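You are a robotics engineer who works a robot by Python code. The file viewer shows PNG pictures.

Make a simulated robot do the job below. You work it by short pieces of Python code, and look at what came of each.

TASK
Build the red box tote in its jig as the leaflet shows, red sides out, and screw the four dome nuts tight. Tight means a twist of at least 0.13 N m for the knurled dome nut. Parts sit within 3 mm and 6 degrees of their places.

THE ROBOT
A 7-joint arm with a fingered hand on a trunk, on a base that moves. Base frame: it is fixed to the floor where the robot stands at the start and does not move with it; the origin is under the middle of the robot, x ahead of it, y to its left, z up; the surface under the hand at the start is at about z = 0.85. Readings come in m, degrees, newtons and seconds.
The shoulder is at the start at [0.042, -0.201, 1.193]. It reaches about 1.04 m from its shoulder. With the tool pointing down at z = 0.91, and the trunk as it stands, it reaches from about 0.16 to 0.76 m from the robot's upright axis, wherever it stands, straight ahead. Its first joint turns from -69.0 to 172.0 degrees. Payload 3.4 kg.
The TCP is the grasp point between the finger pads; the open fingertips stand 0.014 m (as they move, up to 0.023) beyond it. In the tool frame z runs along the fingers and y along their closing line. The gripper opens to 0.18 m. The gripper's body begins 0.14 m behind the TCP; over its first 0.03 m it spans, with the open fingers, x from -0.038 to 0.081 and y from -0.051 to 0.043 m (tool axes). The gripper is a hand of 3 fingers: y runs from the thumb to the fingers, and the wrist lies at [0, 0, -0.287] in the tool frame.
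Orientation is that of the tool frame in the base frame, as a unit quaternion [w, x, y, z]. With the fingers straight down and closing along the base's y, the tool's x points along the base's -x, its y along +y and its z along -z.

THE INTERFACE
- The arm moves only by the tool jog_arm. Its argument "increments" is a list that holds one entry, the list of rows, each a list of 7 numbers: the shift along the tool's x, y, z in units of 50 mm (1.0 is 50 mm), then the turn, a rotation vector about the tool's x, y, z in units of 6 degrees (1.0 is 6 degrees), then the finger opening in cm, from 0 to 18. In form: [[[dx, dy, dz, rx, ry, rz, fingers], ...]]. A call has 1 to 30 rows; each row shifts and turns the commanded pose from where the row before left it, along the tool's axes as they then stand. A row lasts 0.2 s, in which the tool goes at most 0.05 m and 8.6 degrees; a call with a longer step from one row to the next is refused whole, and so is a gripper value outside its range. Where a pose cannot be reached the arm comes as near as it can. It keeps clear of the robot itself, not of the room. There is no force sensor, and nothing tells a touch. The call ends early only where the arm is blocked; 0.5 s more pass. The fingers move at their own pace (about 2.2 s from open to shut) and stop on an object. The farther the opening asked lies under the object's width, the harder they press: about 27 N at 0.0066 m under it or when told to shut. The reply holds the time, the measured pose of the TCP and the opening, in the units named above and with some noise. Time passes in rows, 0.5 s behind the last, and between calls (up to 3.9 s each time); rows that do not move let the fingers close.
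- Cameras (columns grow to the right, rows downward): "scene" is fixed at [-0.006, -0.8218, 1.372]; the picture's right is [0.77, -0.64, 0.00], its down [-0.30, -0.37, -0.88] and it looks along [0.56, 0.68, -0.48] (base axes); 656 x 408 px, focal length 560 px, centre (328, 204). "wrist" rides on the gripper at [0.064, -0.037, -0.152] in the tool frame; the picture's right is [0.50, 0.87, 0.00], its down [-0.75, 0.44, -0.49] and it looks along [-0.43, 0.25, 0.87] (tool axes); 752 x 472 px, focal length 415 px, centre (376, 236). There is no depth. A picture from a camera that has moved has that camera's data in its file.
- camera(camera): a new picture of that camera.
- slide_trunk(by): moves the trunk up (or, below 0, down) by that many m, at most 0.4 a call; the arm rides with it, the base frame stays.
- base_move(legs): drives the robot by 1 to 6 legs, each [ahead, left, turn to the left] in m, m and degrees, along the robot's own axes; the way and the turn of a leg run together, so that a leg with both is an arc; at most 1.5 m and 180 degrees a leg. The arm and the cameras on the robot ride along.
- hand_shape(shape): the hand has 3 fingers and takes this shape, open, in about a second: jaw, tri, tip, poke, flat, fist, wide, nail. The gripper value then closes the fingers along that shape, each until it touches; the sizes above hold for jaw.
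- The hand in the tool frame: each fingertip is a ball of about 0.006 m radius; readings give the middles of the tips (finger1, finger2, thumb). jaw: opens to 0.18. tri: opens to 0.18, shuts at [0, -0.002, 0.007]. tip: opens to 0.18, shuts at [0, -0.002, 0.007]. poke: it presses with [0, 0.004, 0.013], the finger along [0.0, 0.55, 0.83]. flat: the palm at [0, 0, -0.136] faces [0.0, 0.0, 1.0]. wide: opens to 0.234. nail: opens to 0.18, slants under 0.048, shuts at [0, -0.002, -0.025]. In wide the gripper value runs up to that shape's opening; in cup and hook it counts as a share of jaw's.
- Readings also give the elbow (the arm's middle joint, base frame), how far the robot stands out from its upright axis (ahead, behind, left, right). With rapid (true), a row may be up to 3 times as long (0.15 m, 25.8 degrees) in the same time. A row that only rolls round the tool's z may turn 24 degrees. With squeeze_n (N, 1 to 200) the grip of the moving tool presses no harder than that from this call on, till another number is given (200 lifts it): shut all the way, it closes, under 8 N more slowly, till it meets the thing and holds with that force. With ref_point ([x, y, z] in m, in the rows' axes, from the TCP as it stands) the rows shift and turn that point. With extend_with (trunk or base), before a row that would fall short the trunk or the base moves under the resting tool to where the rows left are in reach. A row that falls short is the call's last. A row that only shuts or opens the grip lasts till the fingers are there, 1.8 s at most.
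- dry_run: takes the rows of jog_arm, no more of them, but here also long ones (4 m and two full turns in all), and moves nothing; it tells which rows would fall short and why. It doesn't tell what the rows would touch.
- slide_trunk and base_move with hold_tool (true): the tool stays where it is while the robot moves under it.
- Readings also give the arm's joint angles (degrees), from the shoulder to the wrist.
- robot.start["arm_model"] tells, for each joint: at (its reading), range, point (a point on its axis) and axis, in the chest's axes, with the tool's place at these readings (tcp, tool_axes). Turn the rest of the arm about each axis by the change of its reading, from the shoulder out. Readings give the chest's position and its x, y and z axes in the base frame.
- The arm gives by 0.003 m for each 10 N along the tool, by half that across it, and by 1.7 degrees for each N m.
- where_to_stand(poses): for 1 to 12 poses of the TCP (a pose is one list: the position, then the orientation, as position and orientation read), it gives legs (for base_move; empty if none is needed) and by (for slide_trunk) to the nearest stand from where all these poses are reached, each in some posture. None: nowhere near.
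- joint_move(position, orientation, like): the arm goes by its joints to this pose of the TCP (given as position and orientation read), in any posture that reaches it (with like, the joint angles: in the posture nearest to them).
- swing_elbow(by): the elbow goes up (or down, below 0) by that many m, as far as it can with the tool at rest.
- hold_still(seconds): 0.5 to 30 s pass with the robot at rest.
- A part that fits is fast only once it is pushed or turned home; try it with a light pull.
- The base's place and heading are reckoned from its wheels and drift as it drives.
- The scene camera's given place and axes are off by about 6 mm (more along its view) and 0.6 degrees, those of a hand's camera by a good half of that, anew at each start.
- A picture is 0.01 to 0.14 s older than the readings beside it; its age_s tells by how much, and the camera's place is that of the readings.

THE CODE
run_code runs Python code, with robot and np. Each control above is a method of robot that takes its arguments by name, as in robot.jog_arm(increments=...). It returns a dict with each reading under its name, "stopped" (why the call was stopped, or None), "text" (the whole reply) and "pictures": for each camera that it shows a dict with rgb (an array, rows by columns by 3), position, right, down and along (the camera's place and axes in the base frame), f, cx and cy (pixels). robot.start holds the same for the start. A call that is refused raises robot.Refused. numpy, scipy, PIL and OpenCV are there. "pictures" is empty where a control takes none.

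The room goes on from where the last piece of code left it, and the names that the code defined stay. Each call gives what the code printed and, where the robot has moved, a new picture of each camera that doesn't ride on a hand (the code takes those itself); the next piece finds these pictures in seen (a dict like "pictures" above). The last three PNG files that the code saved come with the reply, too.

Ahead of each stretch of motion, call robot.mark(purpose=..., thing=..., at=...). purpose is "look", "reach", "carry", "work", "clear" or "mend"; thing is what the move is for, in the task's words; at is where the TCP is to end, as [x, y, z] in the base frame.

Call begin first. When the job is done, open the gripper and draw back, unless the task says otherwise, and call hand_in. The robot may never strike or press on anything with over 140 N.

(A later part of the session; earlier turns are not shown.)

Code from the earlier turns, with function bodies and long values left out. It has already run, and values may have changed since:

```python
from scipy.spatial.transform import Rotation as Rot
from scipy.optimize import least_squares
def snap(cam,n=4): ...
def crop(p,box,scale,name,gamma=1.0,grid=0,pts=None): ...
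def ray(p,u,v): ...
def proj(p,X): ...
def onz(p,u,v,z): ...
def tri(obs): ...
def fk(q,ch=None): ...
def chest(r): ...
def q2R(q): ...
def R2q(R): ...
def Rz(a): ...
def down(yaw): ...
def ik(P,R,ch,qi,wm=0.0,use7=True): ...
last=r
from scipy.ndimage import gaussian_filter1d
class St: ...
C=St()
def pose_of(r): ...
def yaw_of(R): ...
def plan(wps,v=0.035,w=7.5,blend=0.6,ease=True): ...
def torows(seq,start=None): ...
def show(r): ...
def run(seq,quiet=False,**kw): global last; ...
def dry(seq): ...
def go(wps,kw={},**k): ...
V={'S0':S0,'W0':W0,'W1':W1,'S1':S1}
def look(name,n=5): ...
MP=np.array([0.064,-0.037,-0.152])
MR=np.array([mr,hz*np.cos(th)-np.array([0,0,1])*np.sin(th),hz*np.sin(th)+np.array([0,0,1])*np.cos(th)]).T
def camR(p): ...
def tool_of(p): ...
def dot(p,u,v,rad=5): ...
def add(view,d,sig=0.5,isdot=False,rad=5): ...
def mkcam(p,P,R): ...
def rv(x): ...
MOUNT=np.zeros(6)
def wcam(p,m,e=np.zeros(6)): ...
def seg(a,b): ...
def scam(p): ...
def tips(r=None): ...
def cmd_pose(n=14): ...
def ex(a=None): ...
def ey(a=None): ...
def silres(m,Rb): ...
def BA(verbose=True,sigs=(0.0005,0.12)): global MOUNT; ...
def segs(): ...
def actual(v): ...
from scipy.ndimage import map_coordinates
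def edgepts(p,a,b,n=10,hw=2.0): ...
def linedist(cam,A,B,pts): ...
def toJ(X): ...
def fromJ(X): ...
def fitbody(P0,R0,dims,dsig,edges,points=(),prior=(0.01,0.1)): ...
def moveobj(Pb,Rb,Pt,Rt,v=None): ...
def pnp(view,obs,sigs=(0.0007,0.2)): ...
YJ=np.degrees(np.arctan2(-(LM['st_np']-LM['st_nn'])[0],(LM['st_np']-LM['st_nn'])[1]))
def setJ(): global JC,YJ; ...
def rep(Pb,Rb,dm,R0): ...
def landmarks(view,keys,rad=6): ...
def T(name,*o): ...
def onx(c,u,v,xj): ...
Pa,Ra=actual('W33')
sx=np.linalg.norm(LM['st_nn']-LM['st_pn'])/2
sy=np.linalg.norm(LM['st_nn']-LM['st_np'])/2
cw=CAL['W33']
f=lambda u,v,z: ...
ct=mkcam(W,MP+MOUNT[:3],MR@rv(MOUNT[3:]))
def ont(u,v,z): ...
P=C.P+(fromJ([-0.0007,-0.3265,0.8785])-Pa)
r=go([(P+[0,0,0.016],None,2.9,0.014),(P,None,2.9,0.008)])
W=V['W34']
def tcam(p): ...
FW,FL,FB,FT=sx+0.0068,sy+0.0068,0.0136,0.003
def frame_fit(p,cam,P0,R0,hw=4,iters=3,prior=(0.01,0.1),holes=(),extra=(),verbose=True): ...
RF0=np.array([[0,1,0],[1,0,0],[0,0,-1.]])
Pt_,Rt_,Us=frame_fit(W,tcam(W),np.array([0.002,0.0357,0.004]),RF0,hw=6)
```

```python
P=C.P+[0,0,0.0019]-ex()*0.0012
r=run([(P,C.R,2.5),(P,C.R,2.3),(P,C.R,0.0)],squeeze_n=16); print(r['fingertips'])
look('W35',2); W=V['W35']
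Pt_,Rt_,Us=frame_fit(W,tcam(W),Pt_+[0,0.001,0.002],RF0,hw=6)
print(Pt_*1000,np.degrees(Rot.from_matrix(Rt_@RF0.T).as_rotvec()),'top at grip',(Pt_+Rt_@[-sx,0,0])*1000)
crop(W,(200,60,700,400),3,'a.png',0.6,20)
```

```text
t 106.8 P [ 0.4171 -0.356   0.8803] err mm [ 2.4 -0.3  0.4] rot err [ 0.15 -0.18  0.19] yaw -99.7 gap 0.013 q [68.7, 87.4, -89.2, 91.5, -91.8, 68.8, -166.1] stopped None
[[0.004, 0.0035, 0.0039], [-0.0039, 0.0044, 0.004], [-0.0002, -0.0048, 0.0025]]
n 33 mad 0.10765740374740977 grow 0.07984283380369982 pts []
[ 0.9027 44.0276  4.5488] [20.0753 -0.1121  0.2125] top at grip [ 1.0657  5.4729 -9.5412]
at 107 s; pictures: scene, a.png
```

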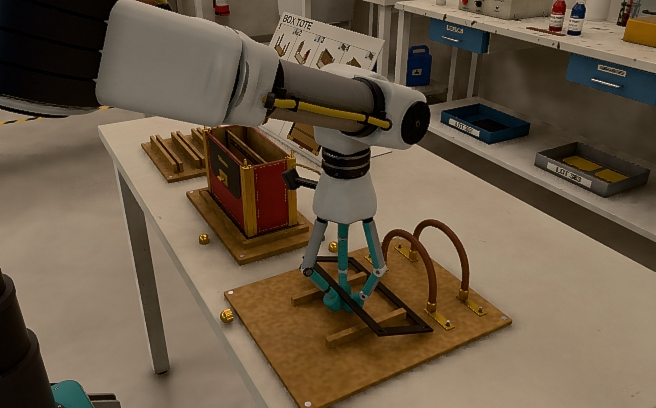

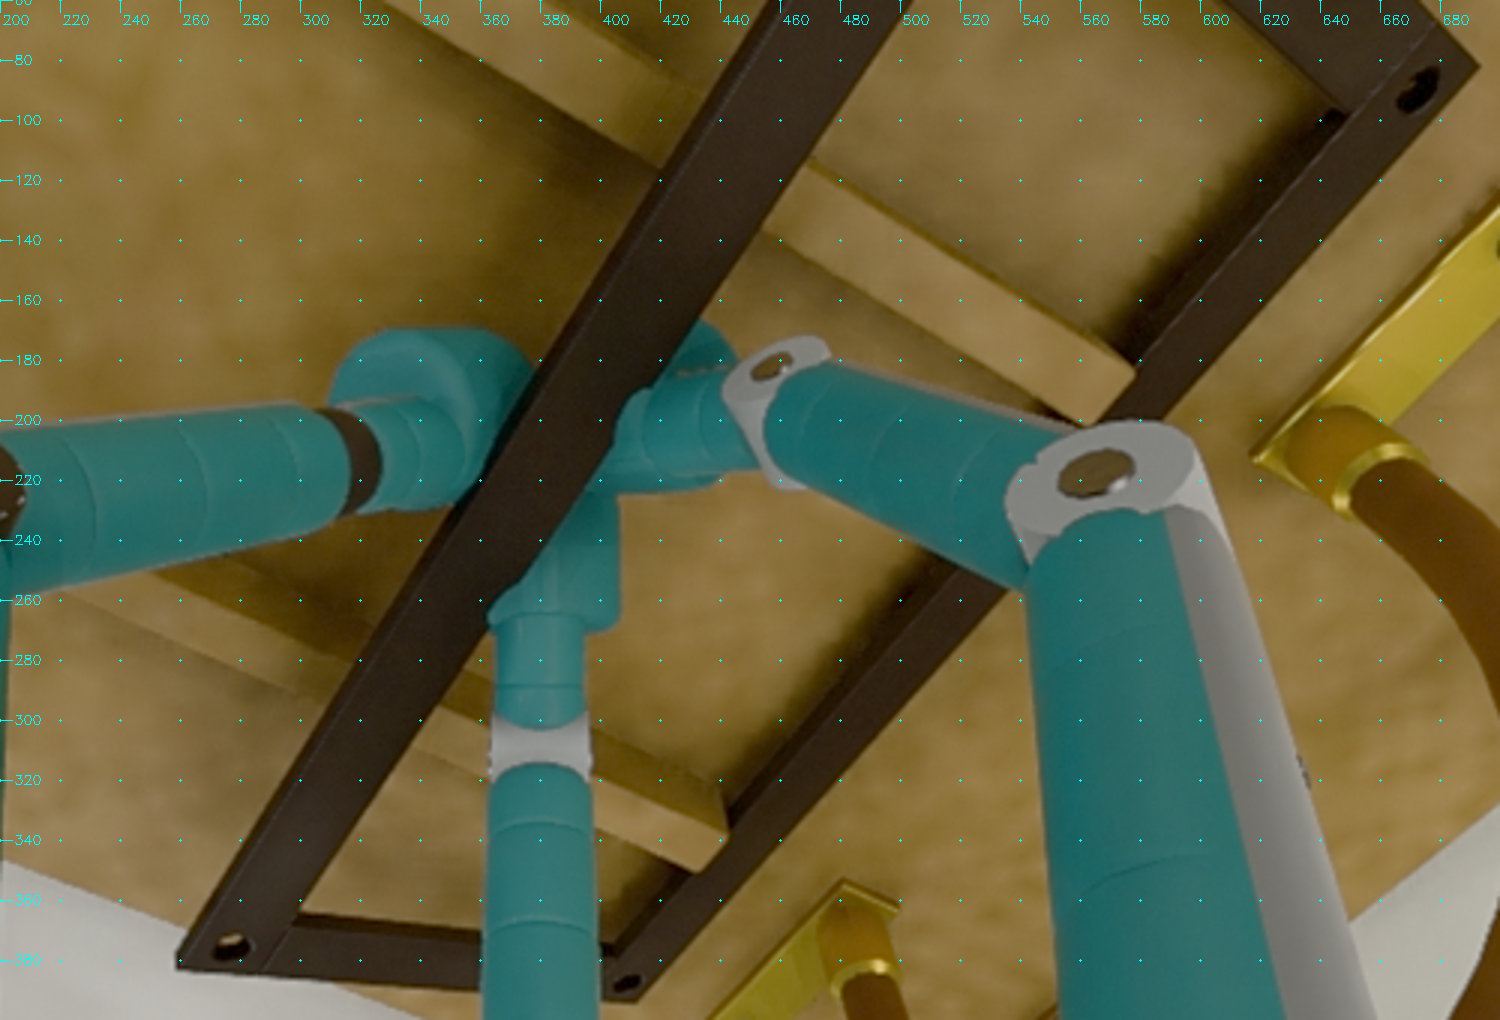

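```python
look('W35',6); W=V['W35']; V['S35']=snap('scene',8)
hs=[((-sx,-sy,0),(277,375.5),.5),((sx,-sy,0),(409,387.5),.5),((sx,sy,0),(672.5,90),.5)]
P_,R_,d_=fitbody(np.array([0.001,0.04,0.002]),rv([0.35,0,0])@RF0,(1,1,1),(1e-6,1e-6,1e-6),[],[(tcam(W),A,uv,s) for A,uv,s in hs],prior=(0.05,0.5))
Pt_,Rt_,Us=frame_fit(W,tcam(W),P_,R_,hw=4,holes=hs)
print(Pt_*1000,np.degrees(Rot.from_matrix(Rt_@RF0.T).as_rotvec()),'top at grip',(Pt_+Rt_@[-sx,0,0])*1000)
for a in(-FW,-FW+FB,FW-FB,FW): print((Pt_+Rt_@[a,0,0])*1000,(Pt_+Rt_@[a,0,-FT])*1000)
crop(W,(200,0,752,472),2.2,'a.png',0.6,0,Us)
crop(V['S35'],(280,230,460,360),8,'c.png',0.7,10)
```

```text
res [] [[0.0, 0.0], [-0.0, -0.0], [0.0, -0.0]]
sd [1.3398 0.7918 0.5562] [0.7754 1.0911 0.7592] dims [1000. 1000. 1000.]
n 98 mad 0.05604196754032466 grow 0.11437022959871078 pts [ 0.7  0.8  0.1 -0.2 -0.6  0.5]
[ 1.1728 38.013   2.7784] [18.8701 -0.4582  0.4188] top at grip [  1.521   -0.8286 -10.4963]
[  1.5787  -7.263  -12.6953] [ 1.5587 -8.2333 -9.8567]
[ 1.4633  5.6057 -8.2973] [ 1.4433  4.6354 -5.4586]
[ 0.8823 70.4204 13.8542] [ 0.8623 69.45   16.6928]
[ 0.7669 83.2891 18.2522] [ 0.7469 82.3187 21.0909]
at 107 s; pictures: a.png, c.png
```

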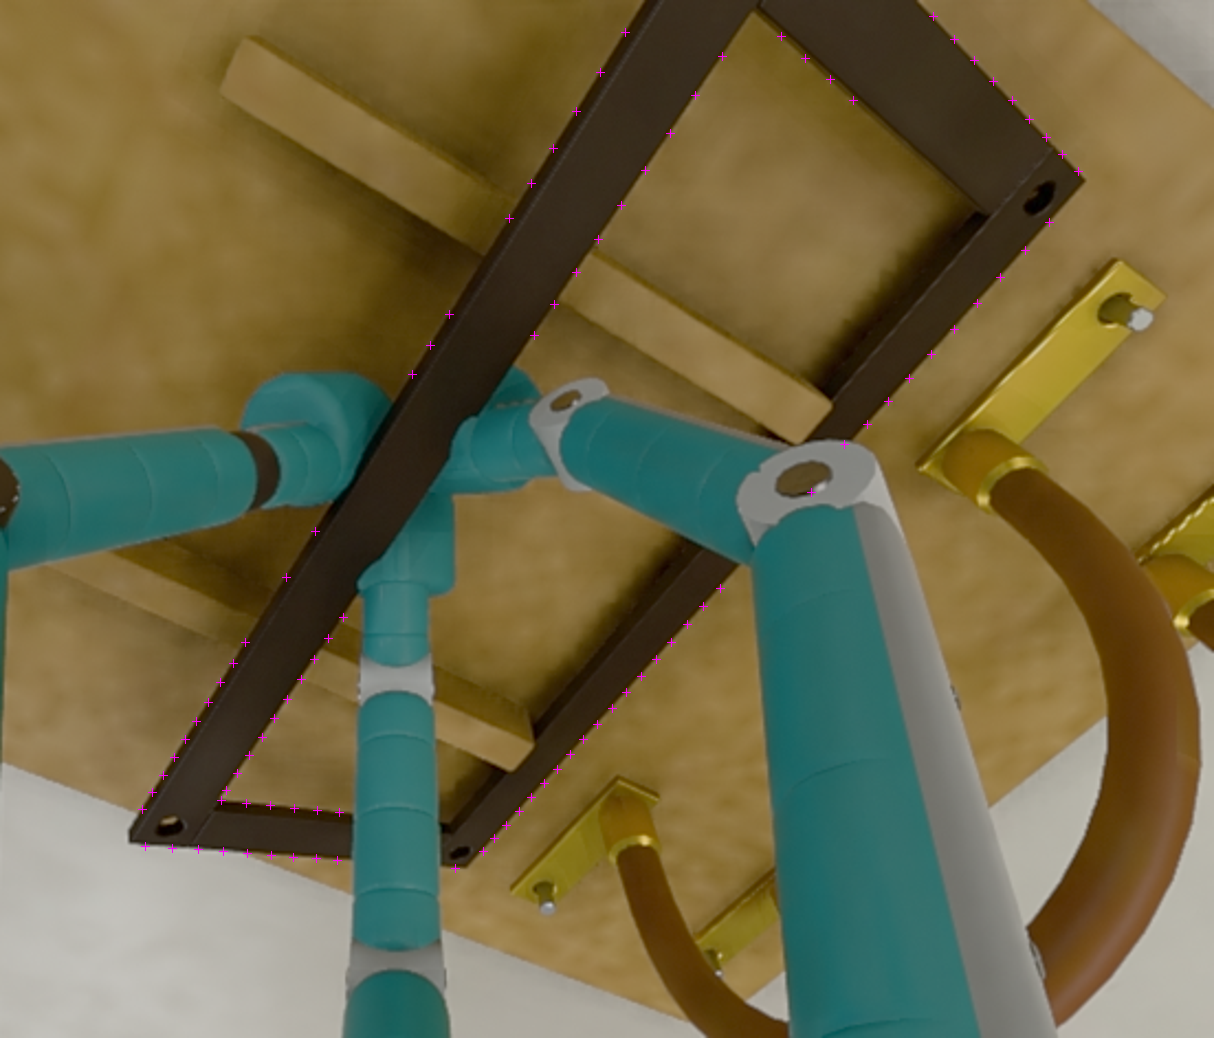

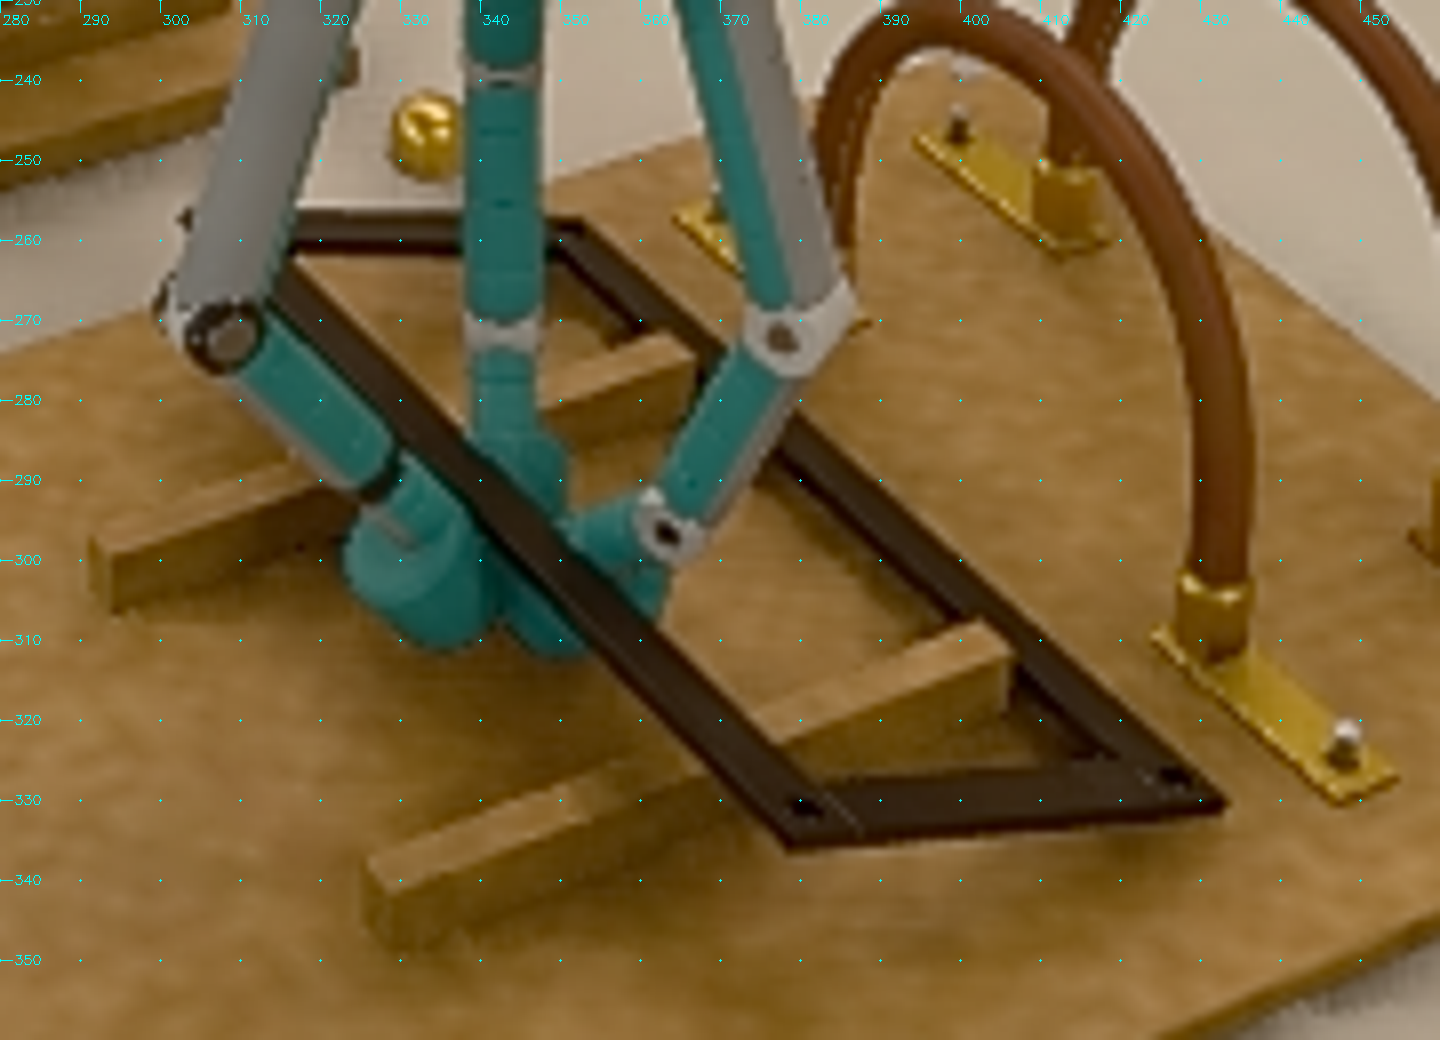

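```python
robot.mark(purpose='mend',thing='top frame',at=[0.385,-0.35,0.885])
def ffit(name,P0,R0,hw=6,n=3,**k):
    W=look(name,n); P,R,Us=frame_fit(W,tcam(W),P0,R0,hw=hw,**k)
    print('frame in tool',P*1000,np.degrees(Rot.from_matrix(R@RF0.T).as_rotvec()),'front bar',(P+R@[-sx,0,0])*1000)
    crop(W,(100,0,752,472),2.2,'a.png',0.6,0,Us); return P,R
r=go([(C.P+[0,0,0.016],None,0,0.006)]); print(r['fingertips'])
Pt_,Rt_=ffit('W36',Pt_,Rt_)
V['S36']=snap('scene',4); crop(V['S36'],(280,220,460,360),7,'c.png',0.7,10)
```

```text
t 108.4 P [ 0.4162 -0.3557  0.8951] err mm [ 1.5  0.  -0.8] rot err [ 0.15 -0.18  0.19] yaw -99.7 gap 0.0073 q [69.5, 88.3, -88.0, 92.4, -91.7, 70.9, -166.0] stopped None
[[0.0021, 0.0013, 0.0062], [-0.0044, -0.0004, 0.0058], [-0.0001, -0.0069, 0.004]]
n 122 mad 0.08416994531048719 grow 0.13046783141105606 pts []
frame in tool [ 1.3135 34.0885  5.4504] [23.0868 -0.2009  0.6621] front bar [  1.8037  -3.6703 -10.6448]
at 108 s; pictures: scene, a.png, c.png
```

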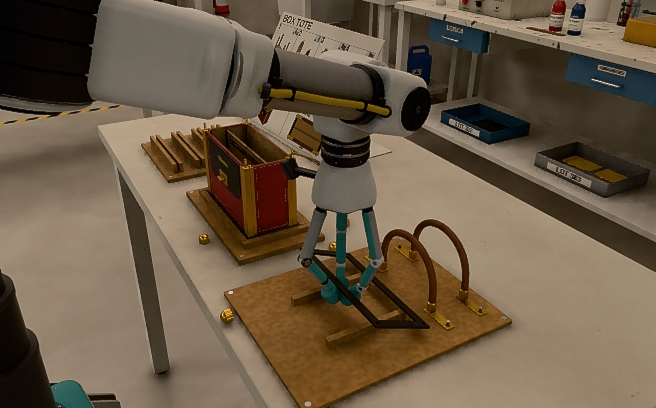

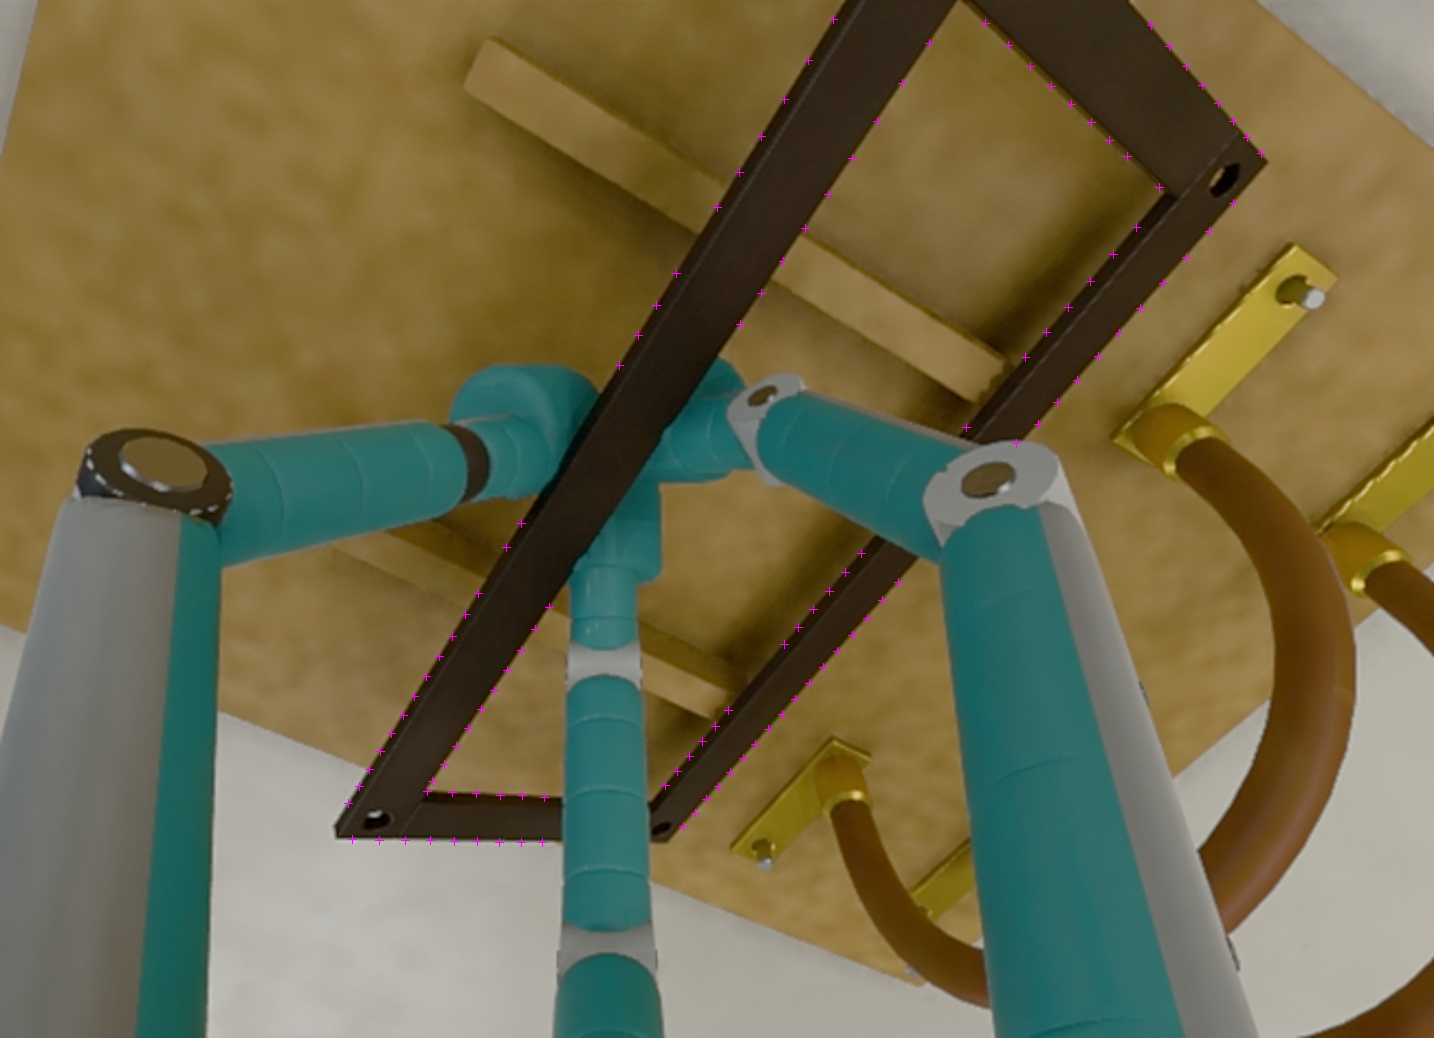

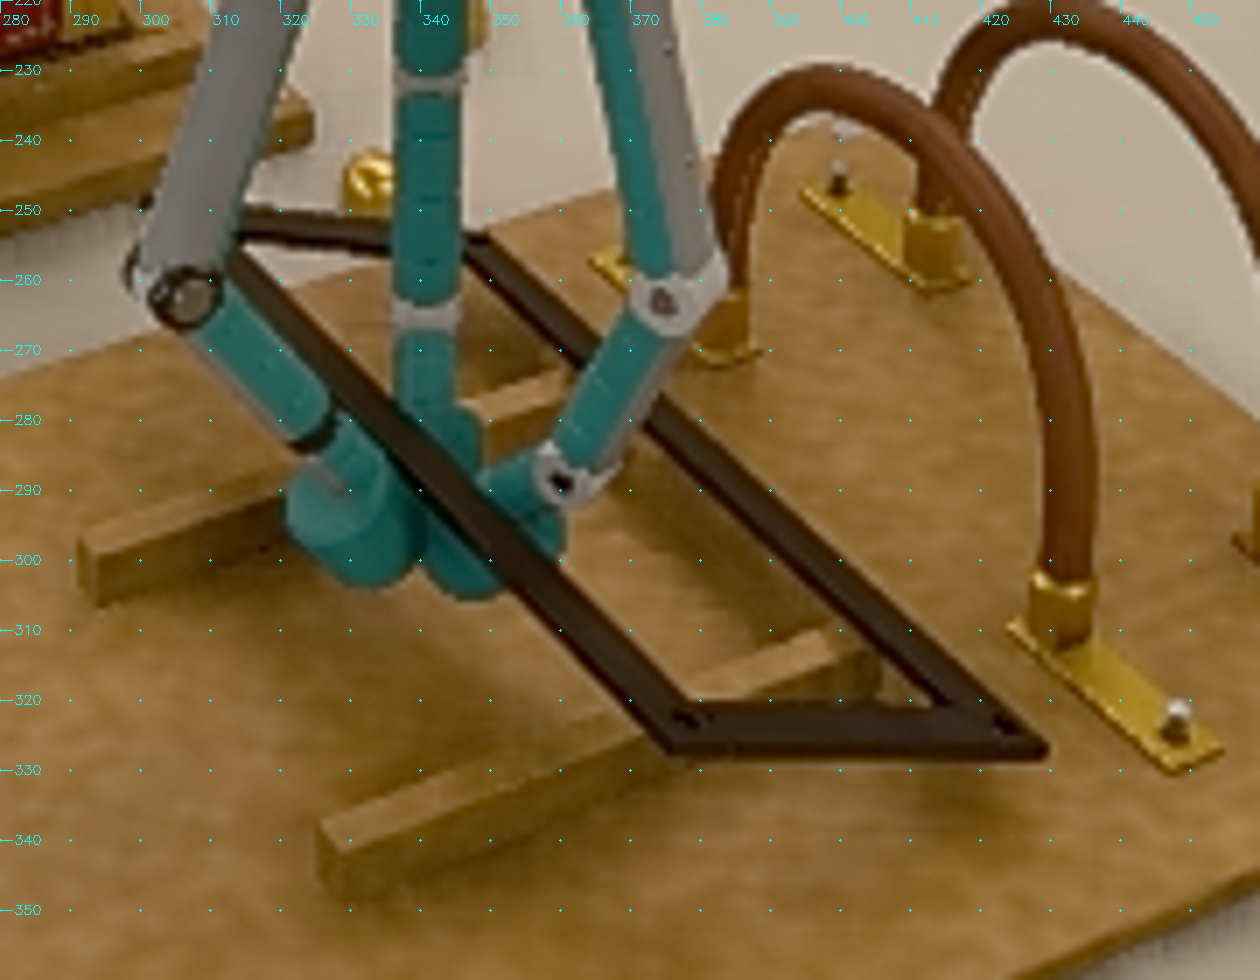

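```python
P0=C.P.copy(); P1=P0-ex()*0.034
r=go([(P0+[0,0,0.004]-ex()*0.004,None,0,0.005),(P1+[0,0,0.002]+ex()*0.006,None,0,0.007),(np.r_[P1[:2],0.8785],None,0,0.006)],blend=0.5); print(r['fingertips'])
Pt_,Rt_=ffit('W37',np.array([0.0013,0.036,-0.001]),rv([np.radians(13),0,0])@RF0,hw=10,iters=4)
V['S37']=snap('scene',4); crop(V['S37'],(260,220,460,380),6,'c.png',0.7,10)
```

```text
t 110.6 P [ 0.3835 -0.3507  0.8777] err mm [ 2.3 -0.9 -0.8] rot err [ 0.15 -0.18  0.19] yaw -99.7 gap 0.0067 q [66.8, 91.8, -89.3, 97.1, -92.5, 66.9, -164.6] stopped None
[[0.0021, 0.0013, 0.0062], [-0.0044, -0.0004, 0.0058], [-0.0002, -0.0059, 0.0038]]
n 123 mad 0.06723101476350964 grow 0.12634433540970796 pts []
frame in tool [ 1.5042 36.9317 -4.7412] [11.5057 -0.1522  0.4566] front bar [  1.8401  -3.2911 -12.9285]
at 111 s; pictures: scene, a.png, c.png
```

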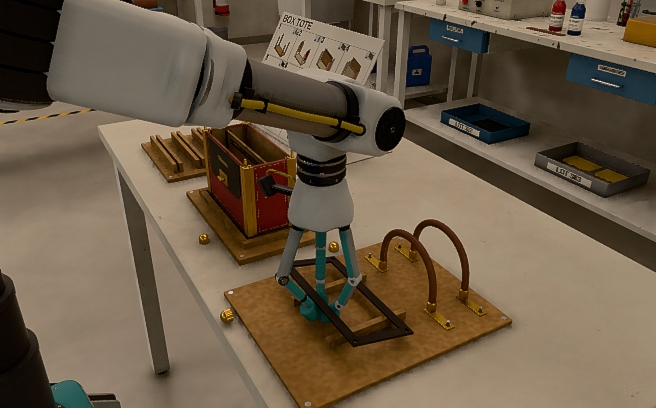

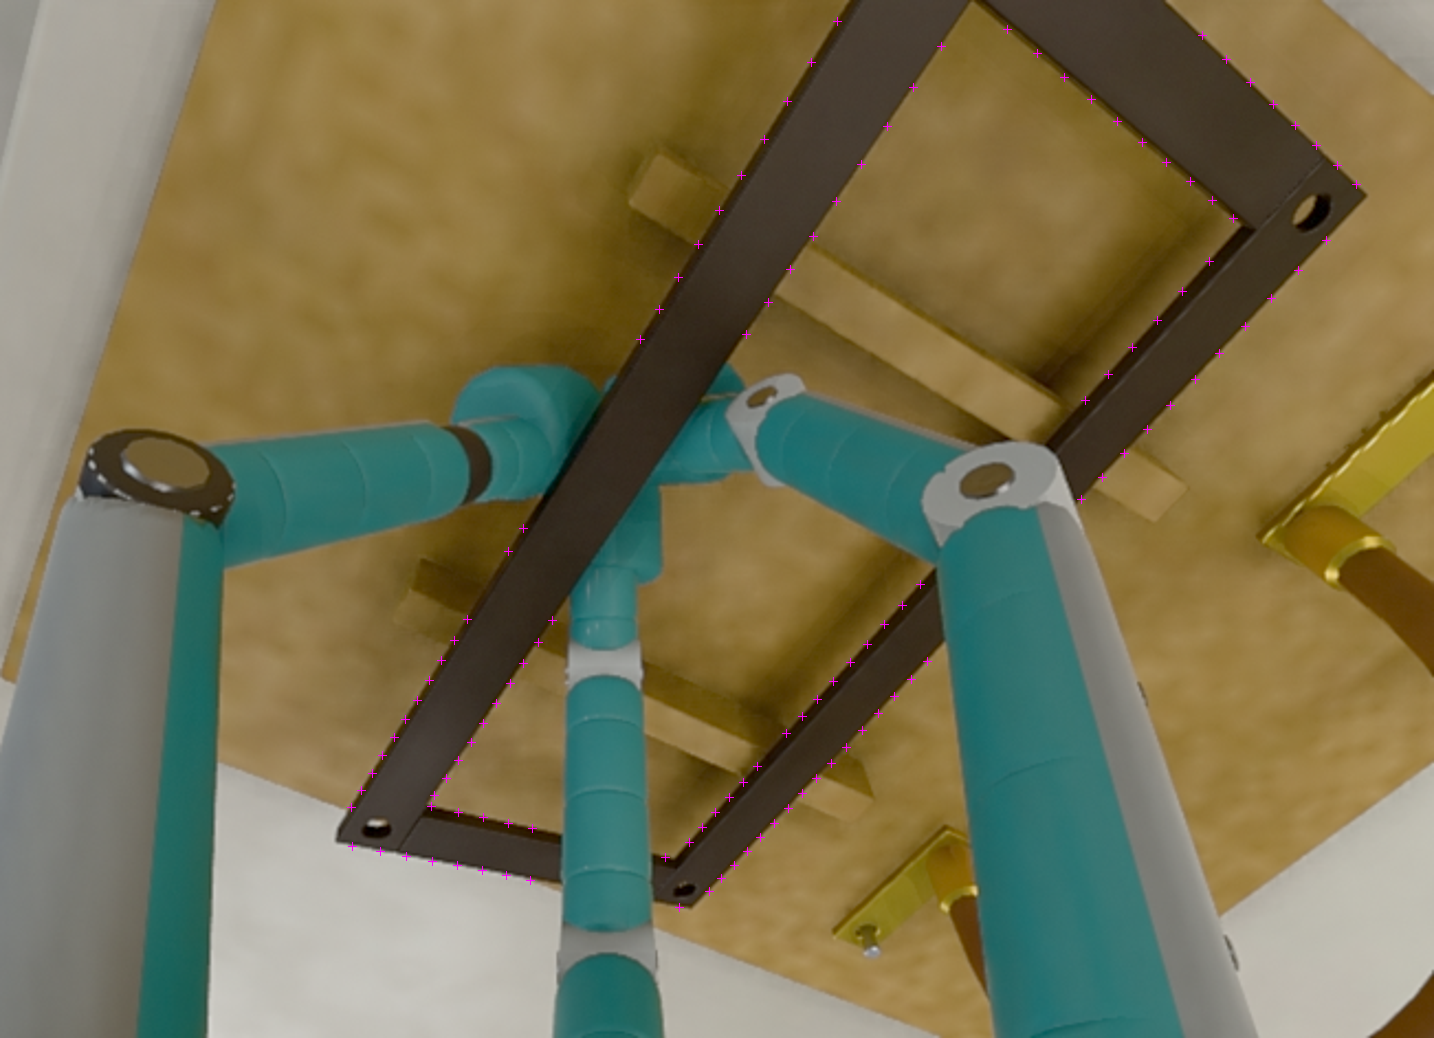

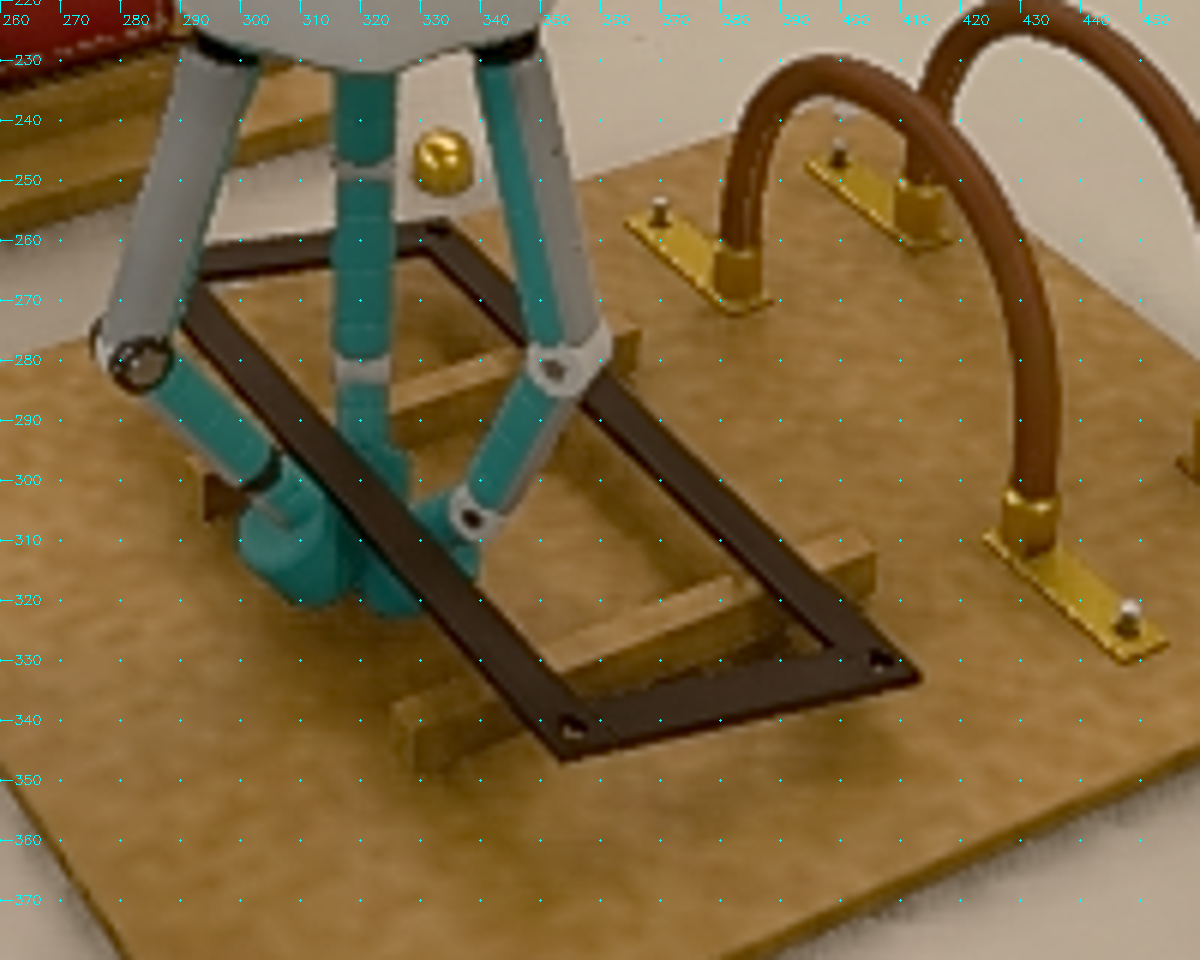

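```python
r=run([(C.P,C.R,g) for g in(1.0,1.4,1.8,2.2,2.6,3.0)]); print(r['fingertips'])
Pt_,Rt_=ffit('W38',np.array([0.0015,0.036,0.004]),RF0,hw=10,iters=4)
```

```text
t 113.0 P [ 0.3835 -0.3506  0.8777] err mm [ 2.3 -0.8 -0.8] rot err [ 0.15 -0.18  0.19] yaw -99.7 gap 0.0278 q [66.7, 91.8, -89.3, 97.1, -92.5, 66.9, -164.6] stopped None
[[0.0178, 0.0107, 0.0069], [-0.0184, 0.009, 0.0075], [0.0, -0.0213, 0.0084]]
n 106 mad 0.06551830308319728 grow 0.11614140057776148 pts []
frame in tool [ 0.9071 36.9212  4.4964] [ 0.0287 -0.1792 -0.0185] front bar [ 0.8939 -4.1278  4.4758]
at 113 s; pictures: scene, a.png
```

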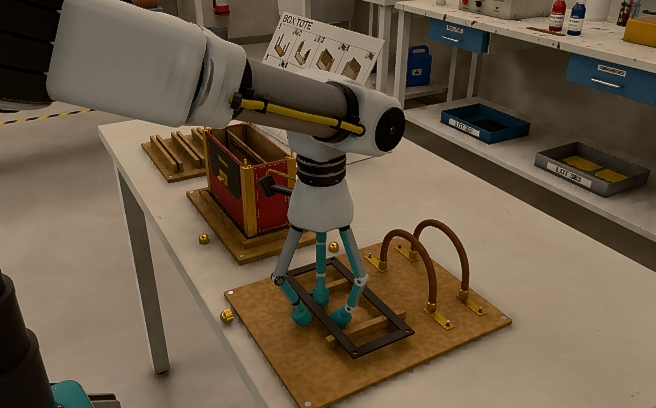

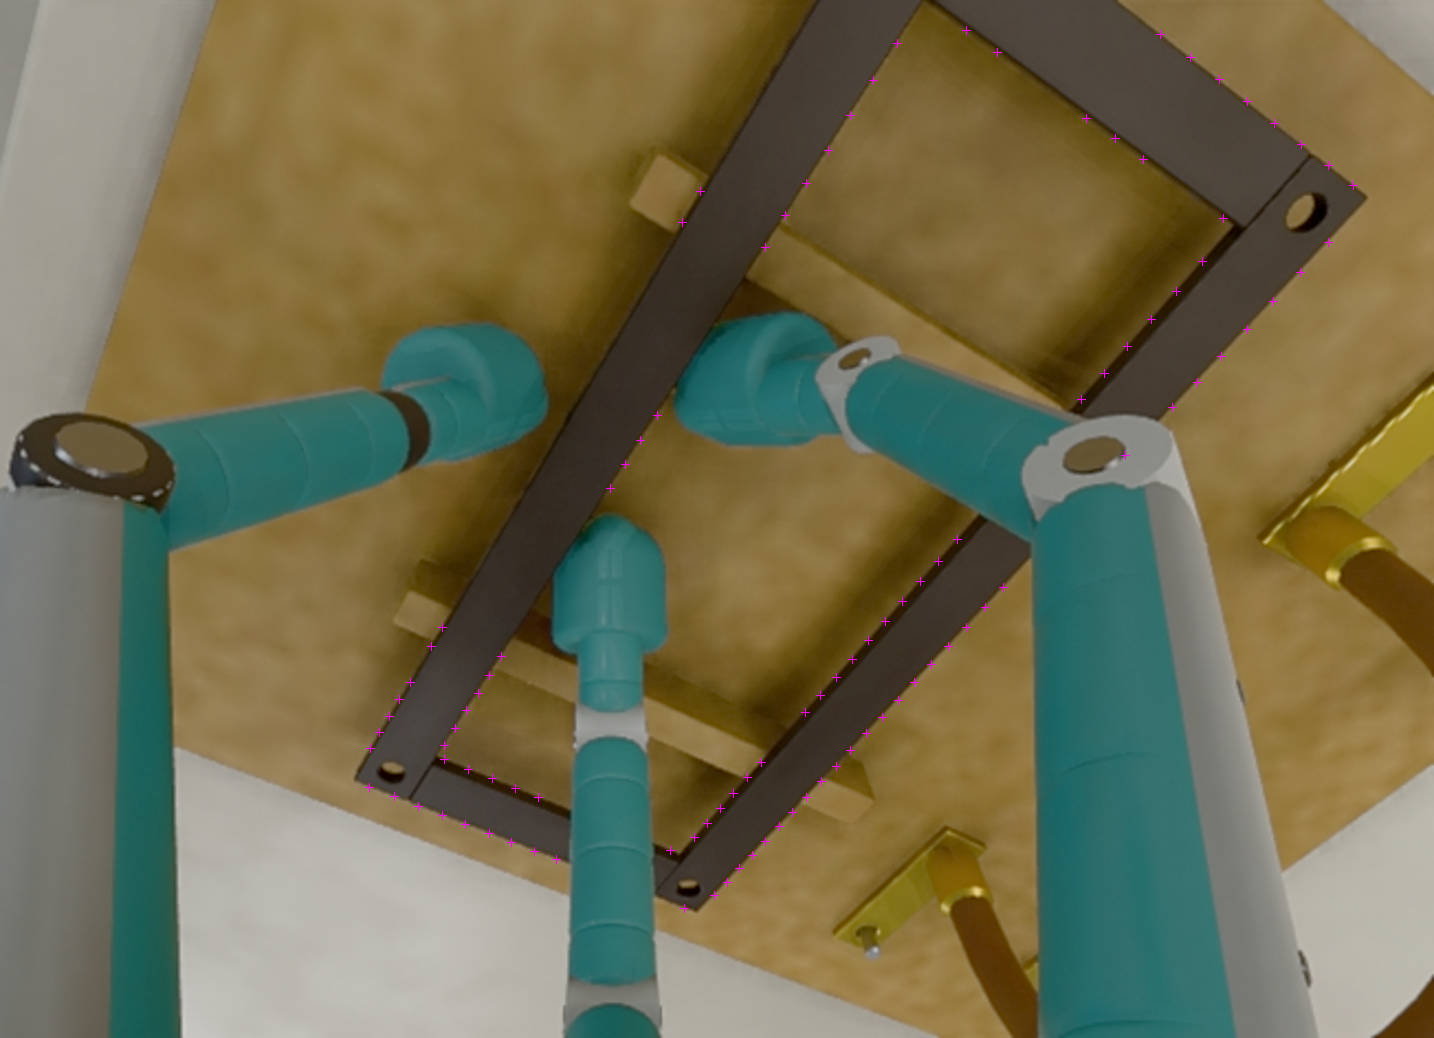

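```python
Pa,Ra=pose_of(last); Pa=(Pa+tool_of(V['W38'])[0])/2
Fc=Pa+Ra@Pt_; print('frame centre J',toJ(Fc)*1000)
Pg=Fc+ey()*0.0468; Pg[2]=0.903
robot.mark(purpose='reach',thing='top frame',at=[float(Pg[0]),float(Pg[1]),0.879])
P0=C.P.copy()
seq=plan([(P0+[0,0,0.028],None,3.0,0.012),(fromJ([-0.016,-0.303,0.914]),down(205),7.5),(Pg,down(170.0),13.2,0.02)],blend=0.5,w=8); dry(seq)
r=run(seq); print(r['fingertips'])
RF0=np.array([[1,0,0],[0,-1,0],[0,0,-1.]])
Pp=C.R.T@(Fc-C.P); print(Pp, C.R.T@Rz(YJ))
def ffit(name,P0,R0,hw=6,n=3,**k):
    W=look(name,n); P,R,Us=frame_fit(W,tcam(W),P0,R0,hw=hw,**k)
    print('frame in tool',P*1000,np.degrees(Rot.from_matrix(R@RF0.T).as_rotvec()))
    crop(W,(0,0,752,472),2,'a.png',0.6,0,Us); return P,R
Pt_,Rt_=ffit('W39',Pp,RF0,hw=10,iters=4)
```

```text
frame centre J [   2.8537 -325.0959  873.0261]
15 rows: every row is in reach
fingertips at the last pose, as now bent (base frame): [[0.445, -0.324, 0.896], [0.409, -0.317, 0.895], [0.433, -0.289, 0.895]]
t 116.6 P [ 0.429  -0.3112  0.9033] err mm [ 1.6 -1.5  0.3] rot err [0.   0.   0.13] yaw 170.1 gap 0.1283 q [65.7, 85.2, -81.6, 96.5, -94.4, 74.0, -68.4] stopped None
[[0.0614, 0.0365, 0.0071], [-0.0619, 0.0356, 0.0069], [0.0, -0.0722, 0.0066]]
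[0.     0.0468 0.03  ] [[ 1.     -0.0003  0.    ]
 [-0.0003 -1.      0.    ]
 [ 0.      0.     -1.    ]]
n 161 mad 0.06784445054425287 grow 0.08032292079451159 pts []
frame in tool [-2.4027 46.8326 29.4631] [ 0.1563 -0.0515 -0.0114]
at 117 s; pictures: scene, a.png
```

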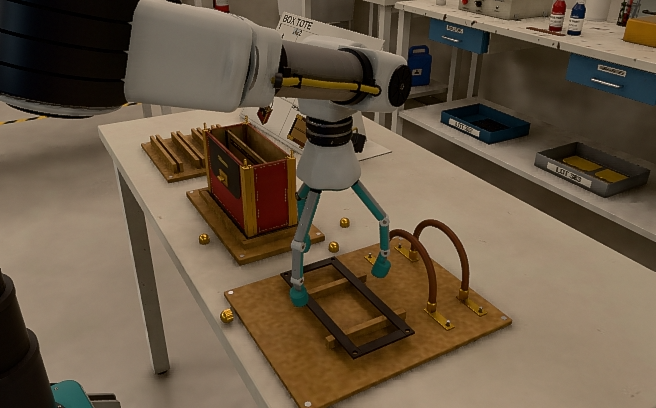

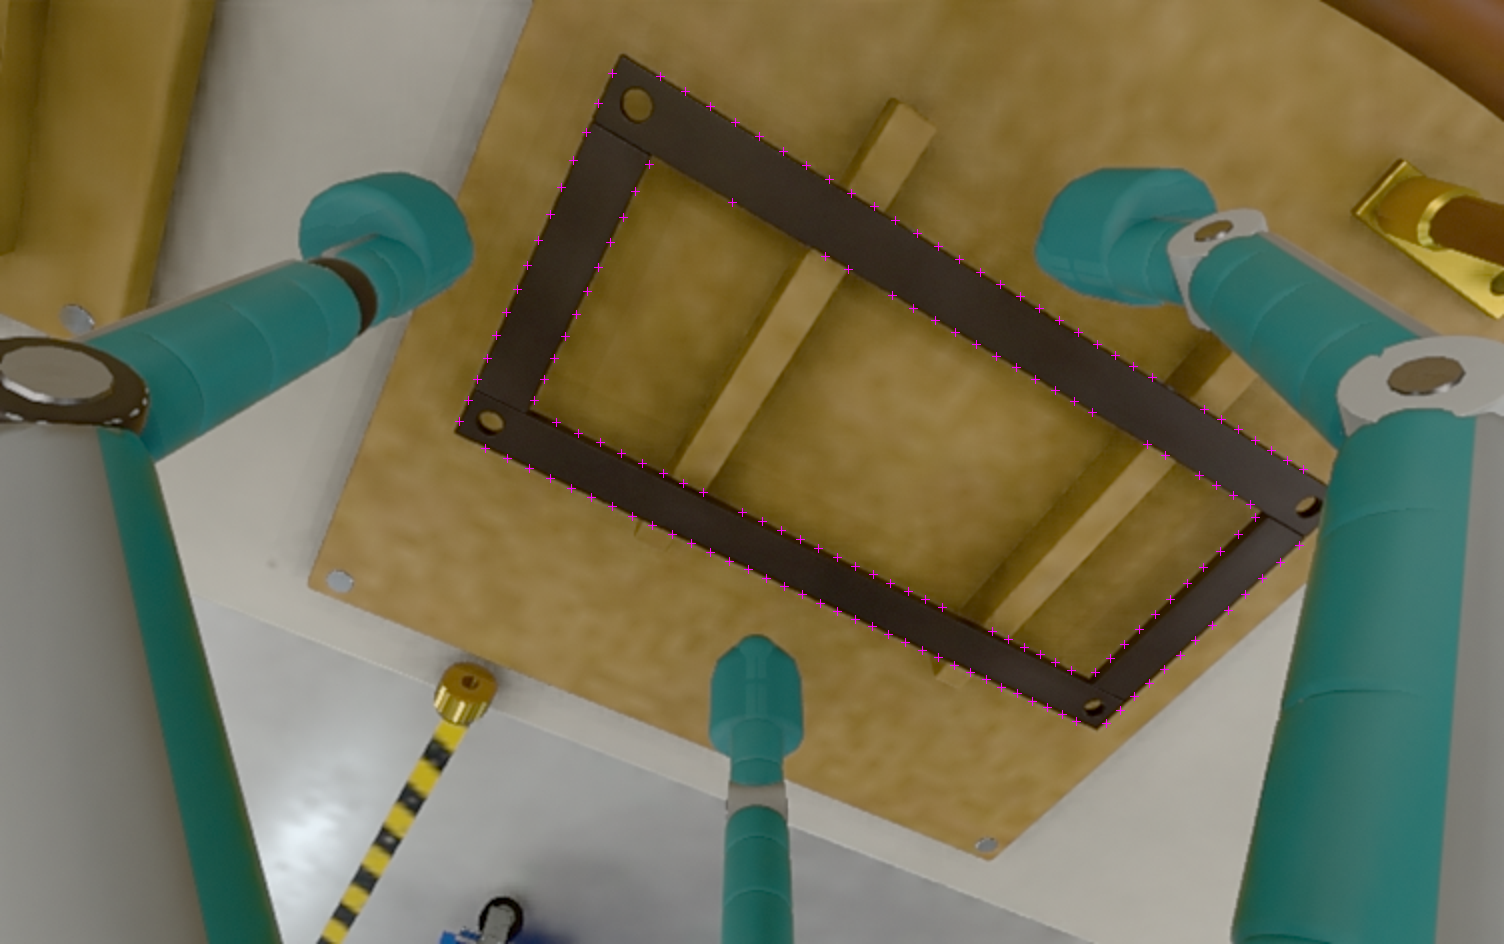

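```python
P=C.P+C.R@(Pt_-np.array([0,0.0468,0.0054]))
r=go([(P+[0,0,0.012],None,13.2,0.012),(P,None,12.6,0.007)]); print(r['fingertips'])
Pt_,Rt_=ffit('W40',np.array([0,0.0468,0.0054]),RF0,hw=6)
```

```text
t 117.9 P [ 0.4253 -0.3098  0.8794] err mm [ 0.2 -0.5  0.5] rot err [0.   0.   0.13] yaw 170.1 gap 0.1245 q [63.6, 84.4, -82.7, 95.6, -95.0, 71.0, -68.3] stopped None
[[0.0598, 0.0346, 0.0075], [-0.0611, 0.035, 0.0068], [0.0007, -0.0705, 0.0071]]
n 148 mad 0.04989913534699435 grow 0.10015597873457587 pts []
frame in tool [ 0.3474 46.7467  6.2592] [ 0.0804 -0.0292 -0.216 ]
at 118 s; pictures: scene, a.png
```

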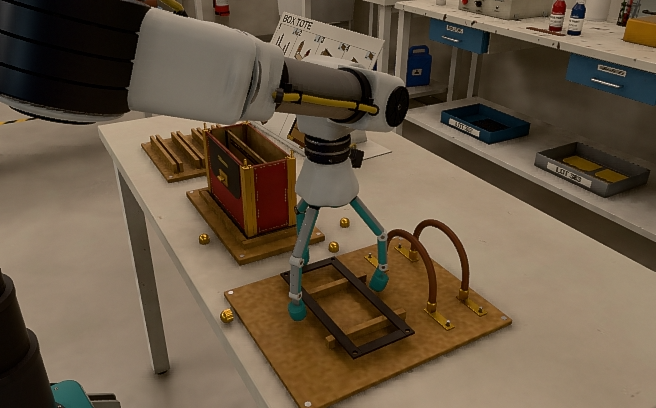

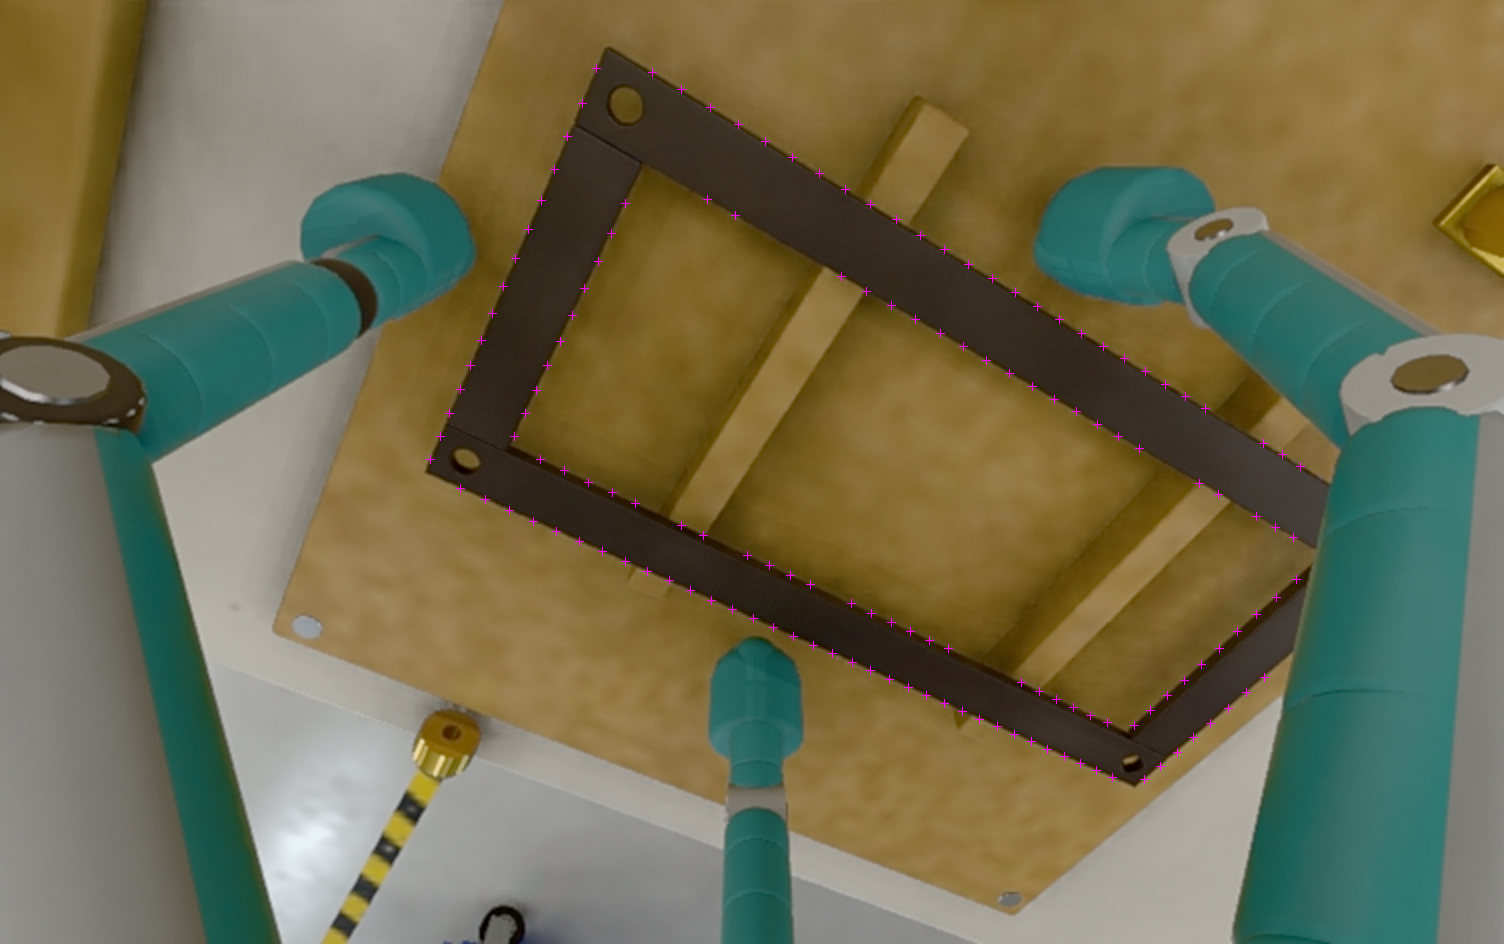

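```python
P=C.P+[0,0,-0.0016]
r=run([(P,C.R,12.0),(P,C.R,12.0),(P,C.R,0.0)],squeeze_n=7); print(r['fingertips'])
Pt_,Rt_=ffit('W41',np.array([0,0.0468,0.005]),RF0,hw=8)
```

```text
t 119.4 P [ 0.4256 -0.3092  0.8782] err mm [0.5 0.1 0.9] rot err [0.   0.   0.13] yaw 170.1 gap 0.0827 q [63.4, 84.3, -82.7, 95.6, -95.1, 70.7, -68.2] stopped None
[[0.0399, 0.0227, 0.0072], [-0.0407, 0.0234, 0.0071], [0.0001, -0.0487, 0.0069]]
n 106 mad 0.058974396130169145 grow 0.1102650451835016 pts []
frame in tool [  3.4724  53.4353 -13.9361] [ 7.4366 12.5322  1.9565]
at 119 s; pictures: scene, a.png
```

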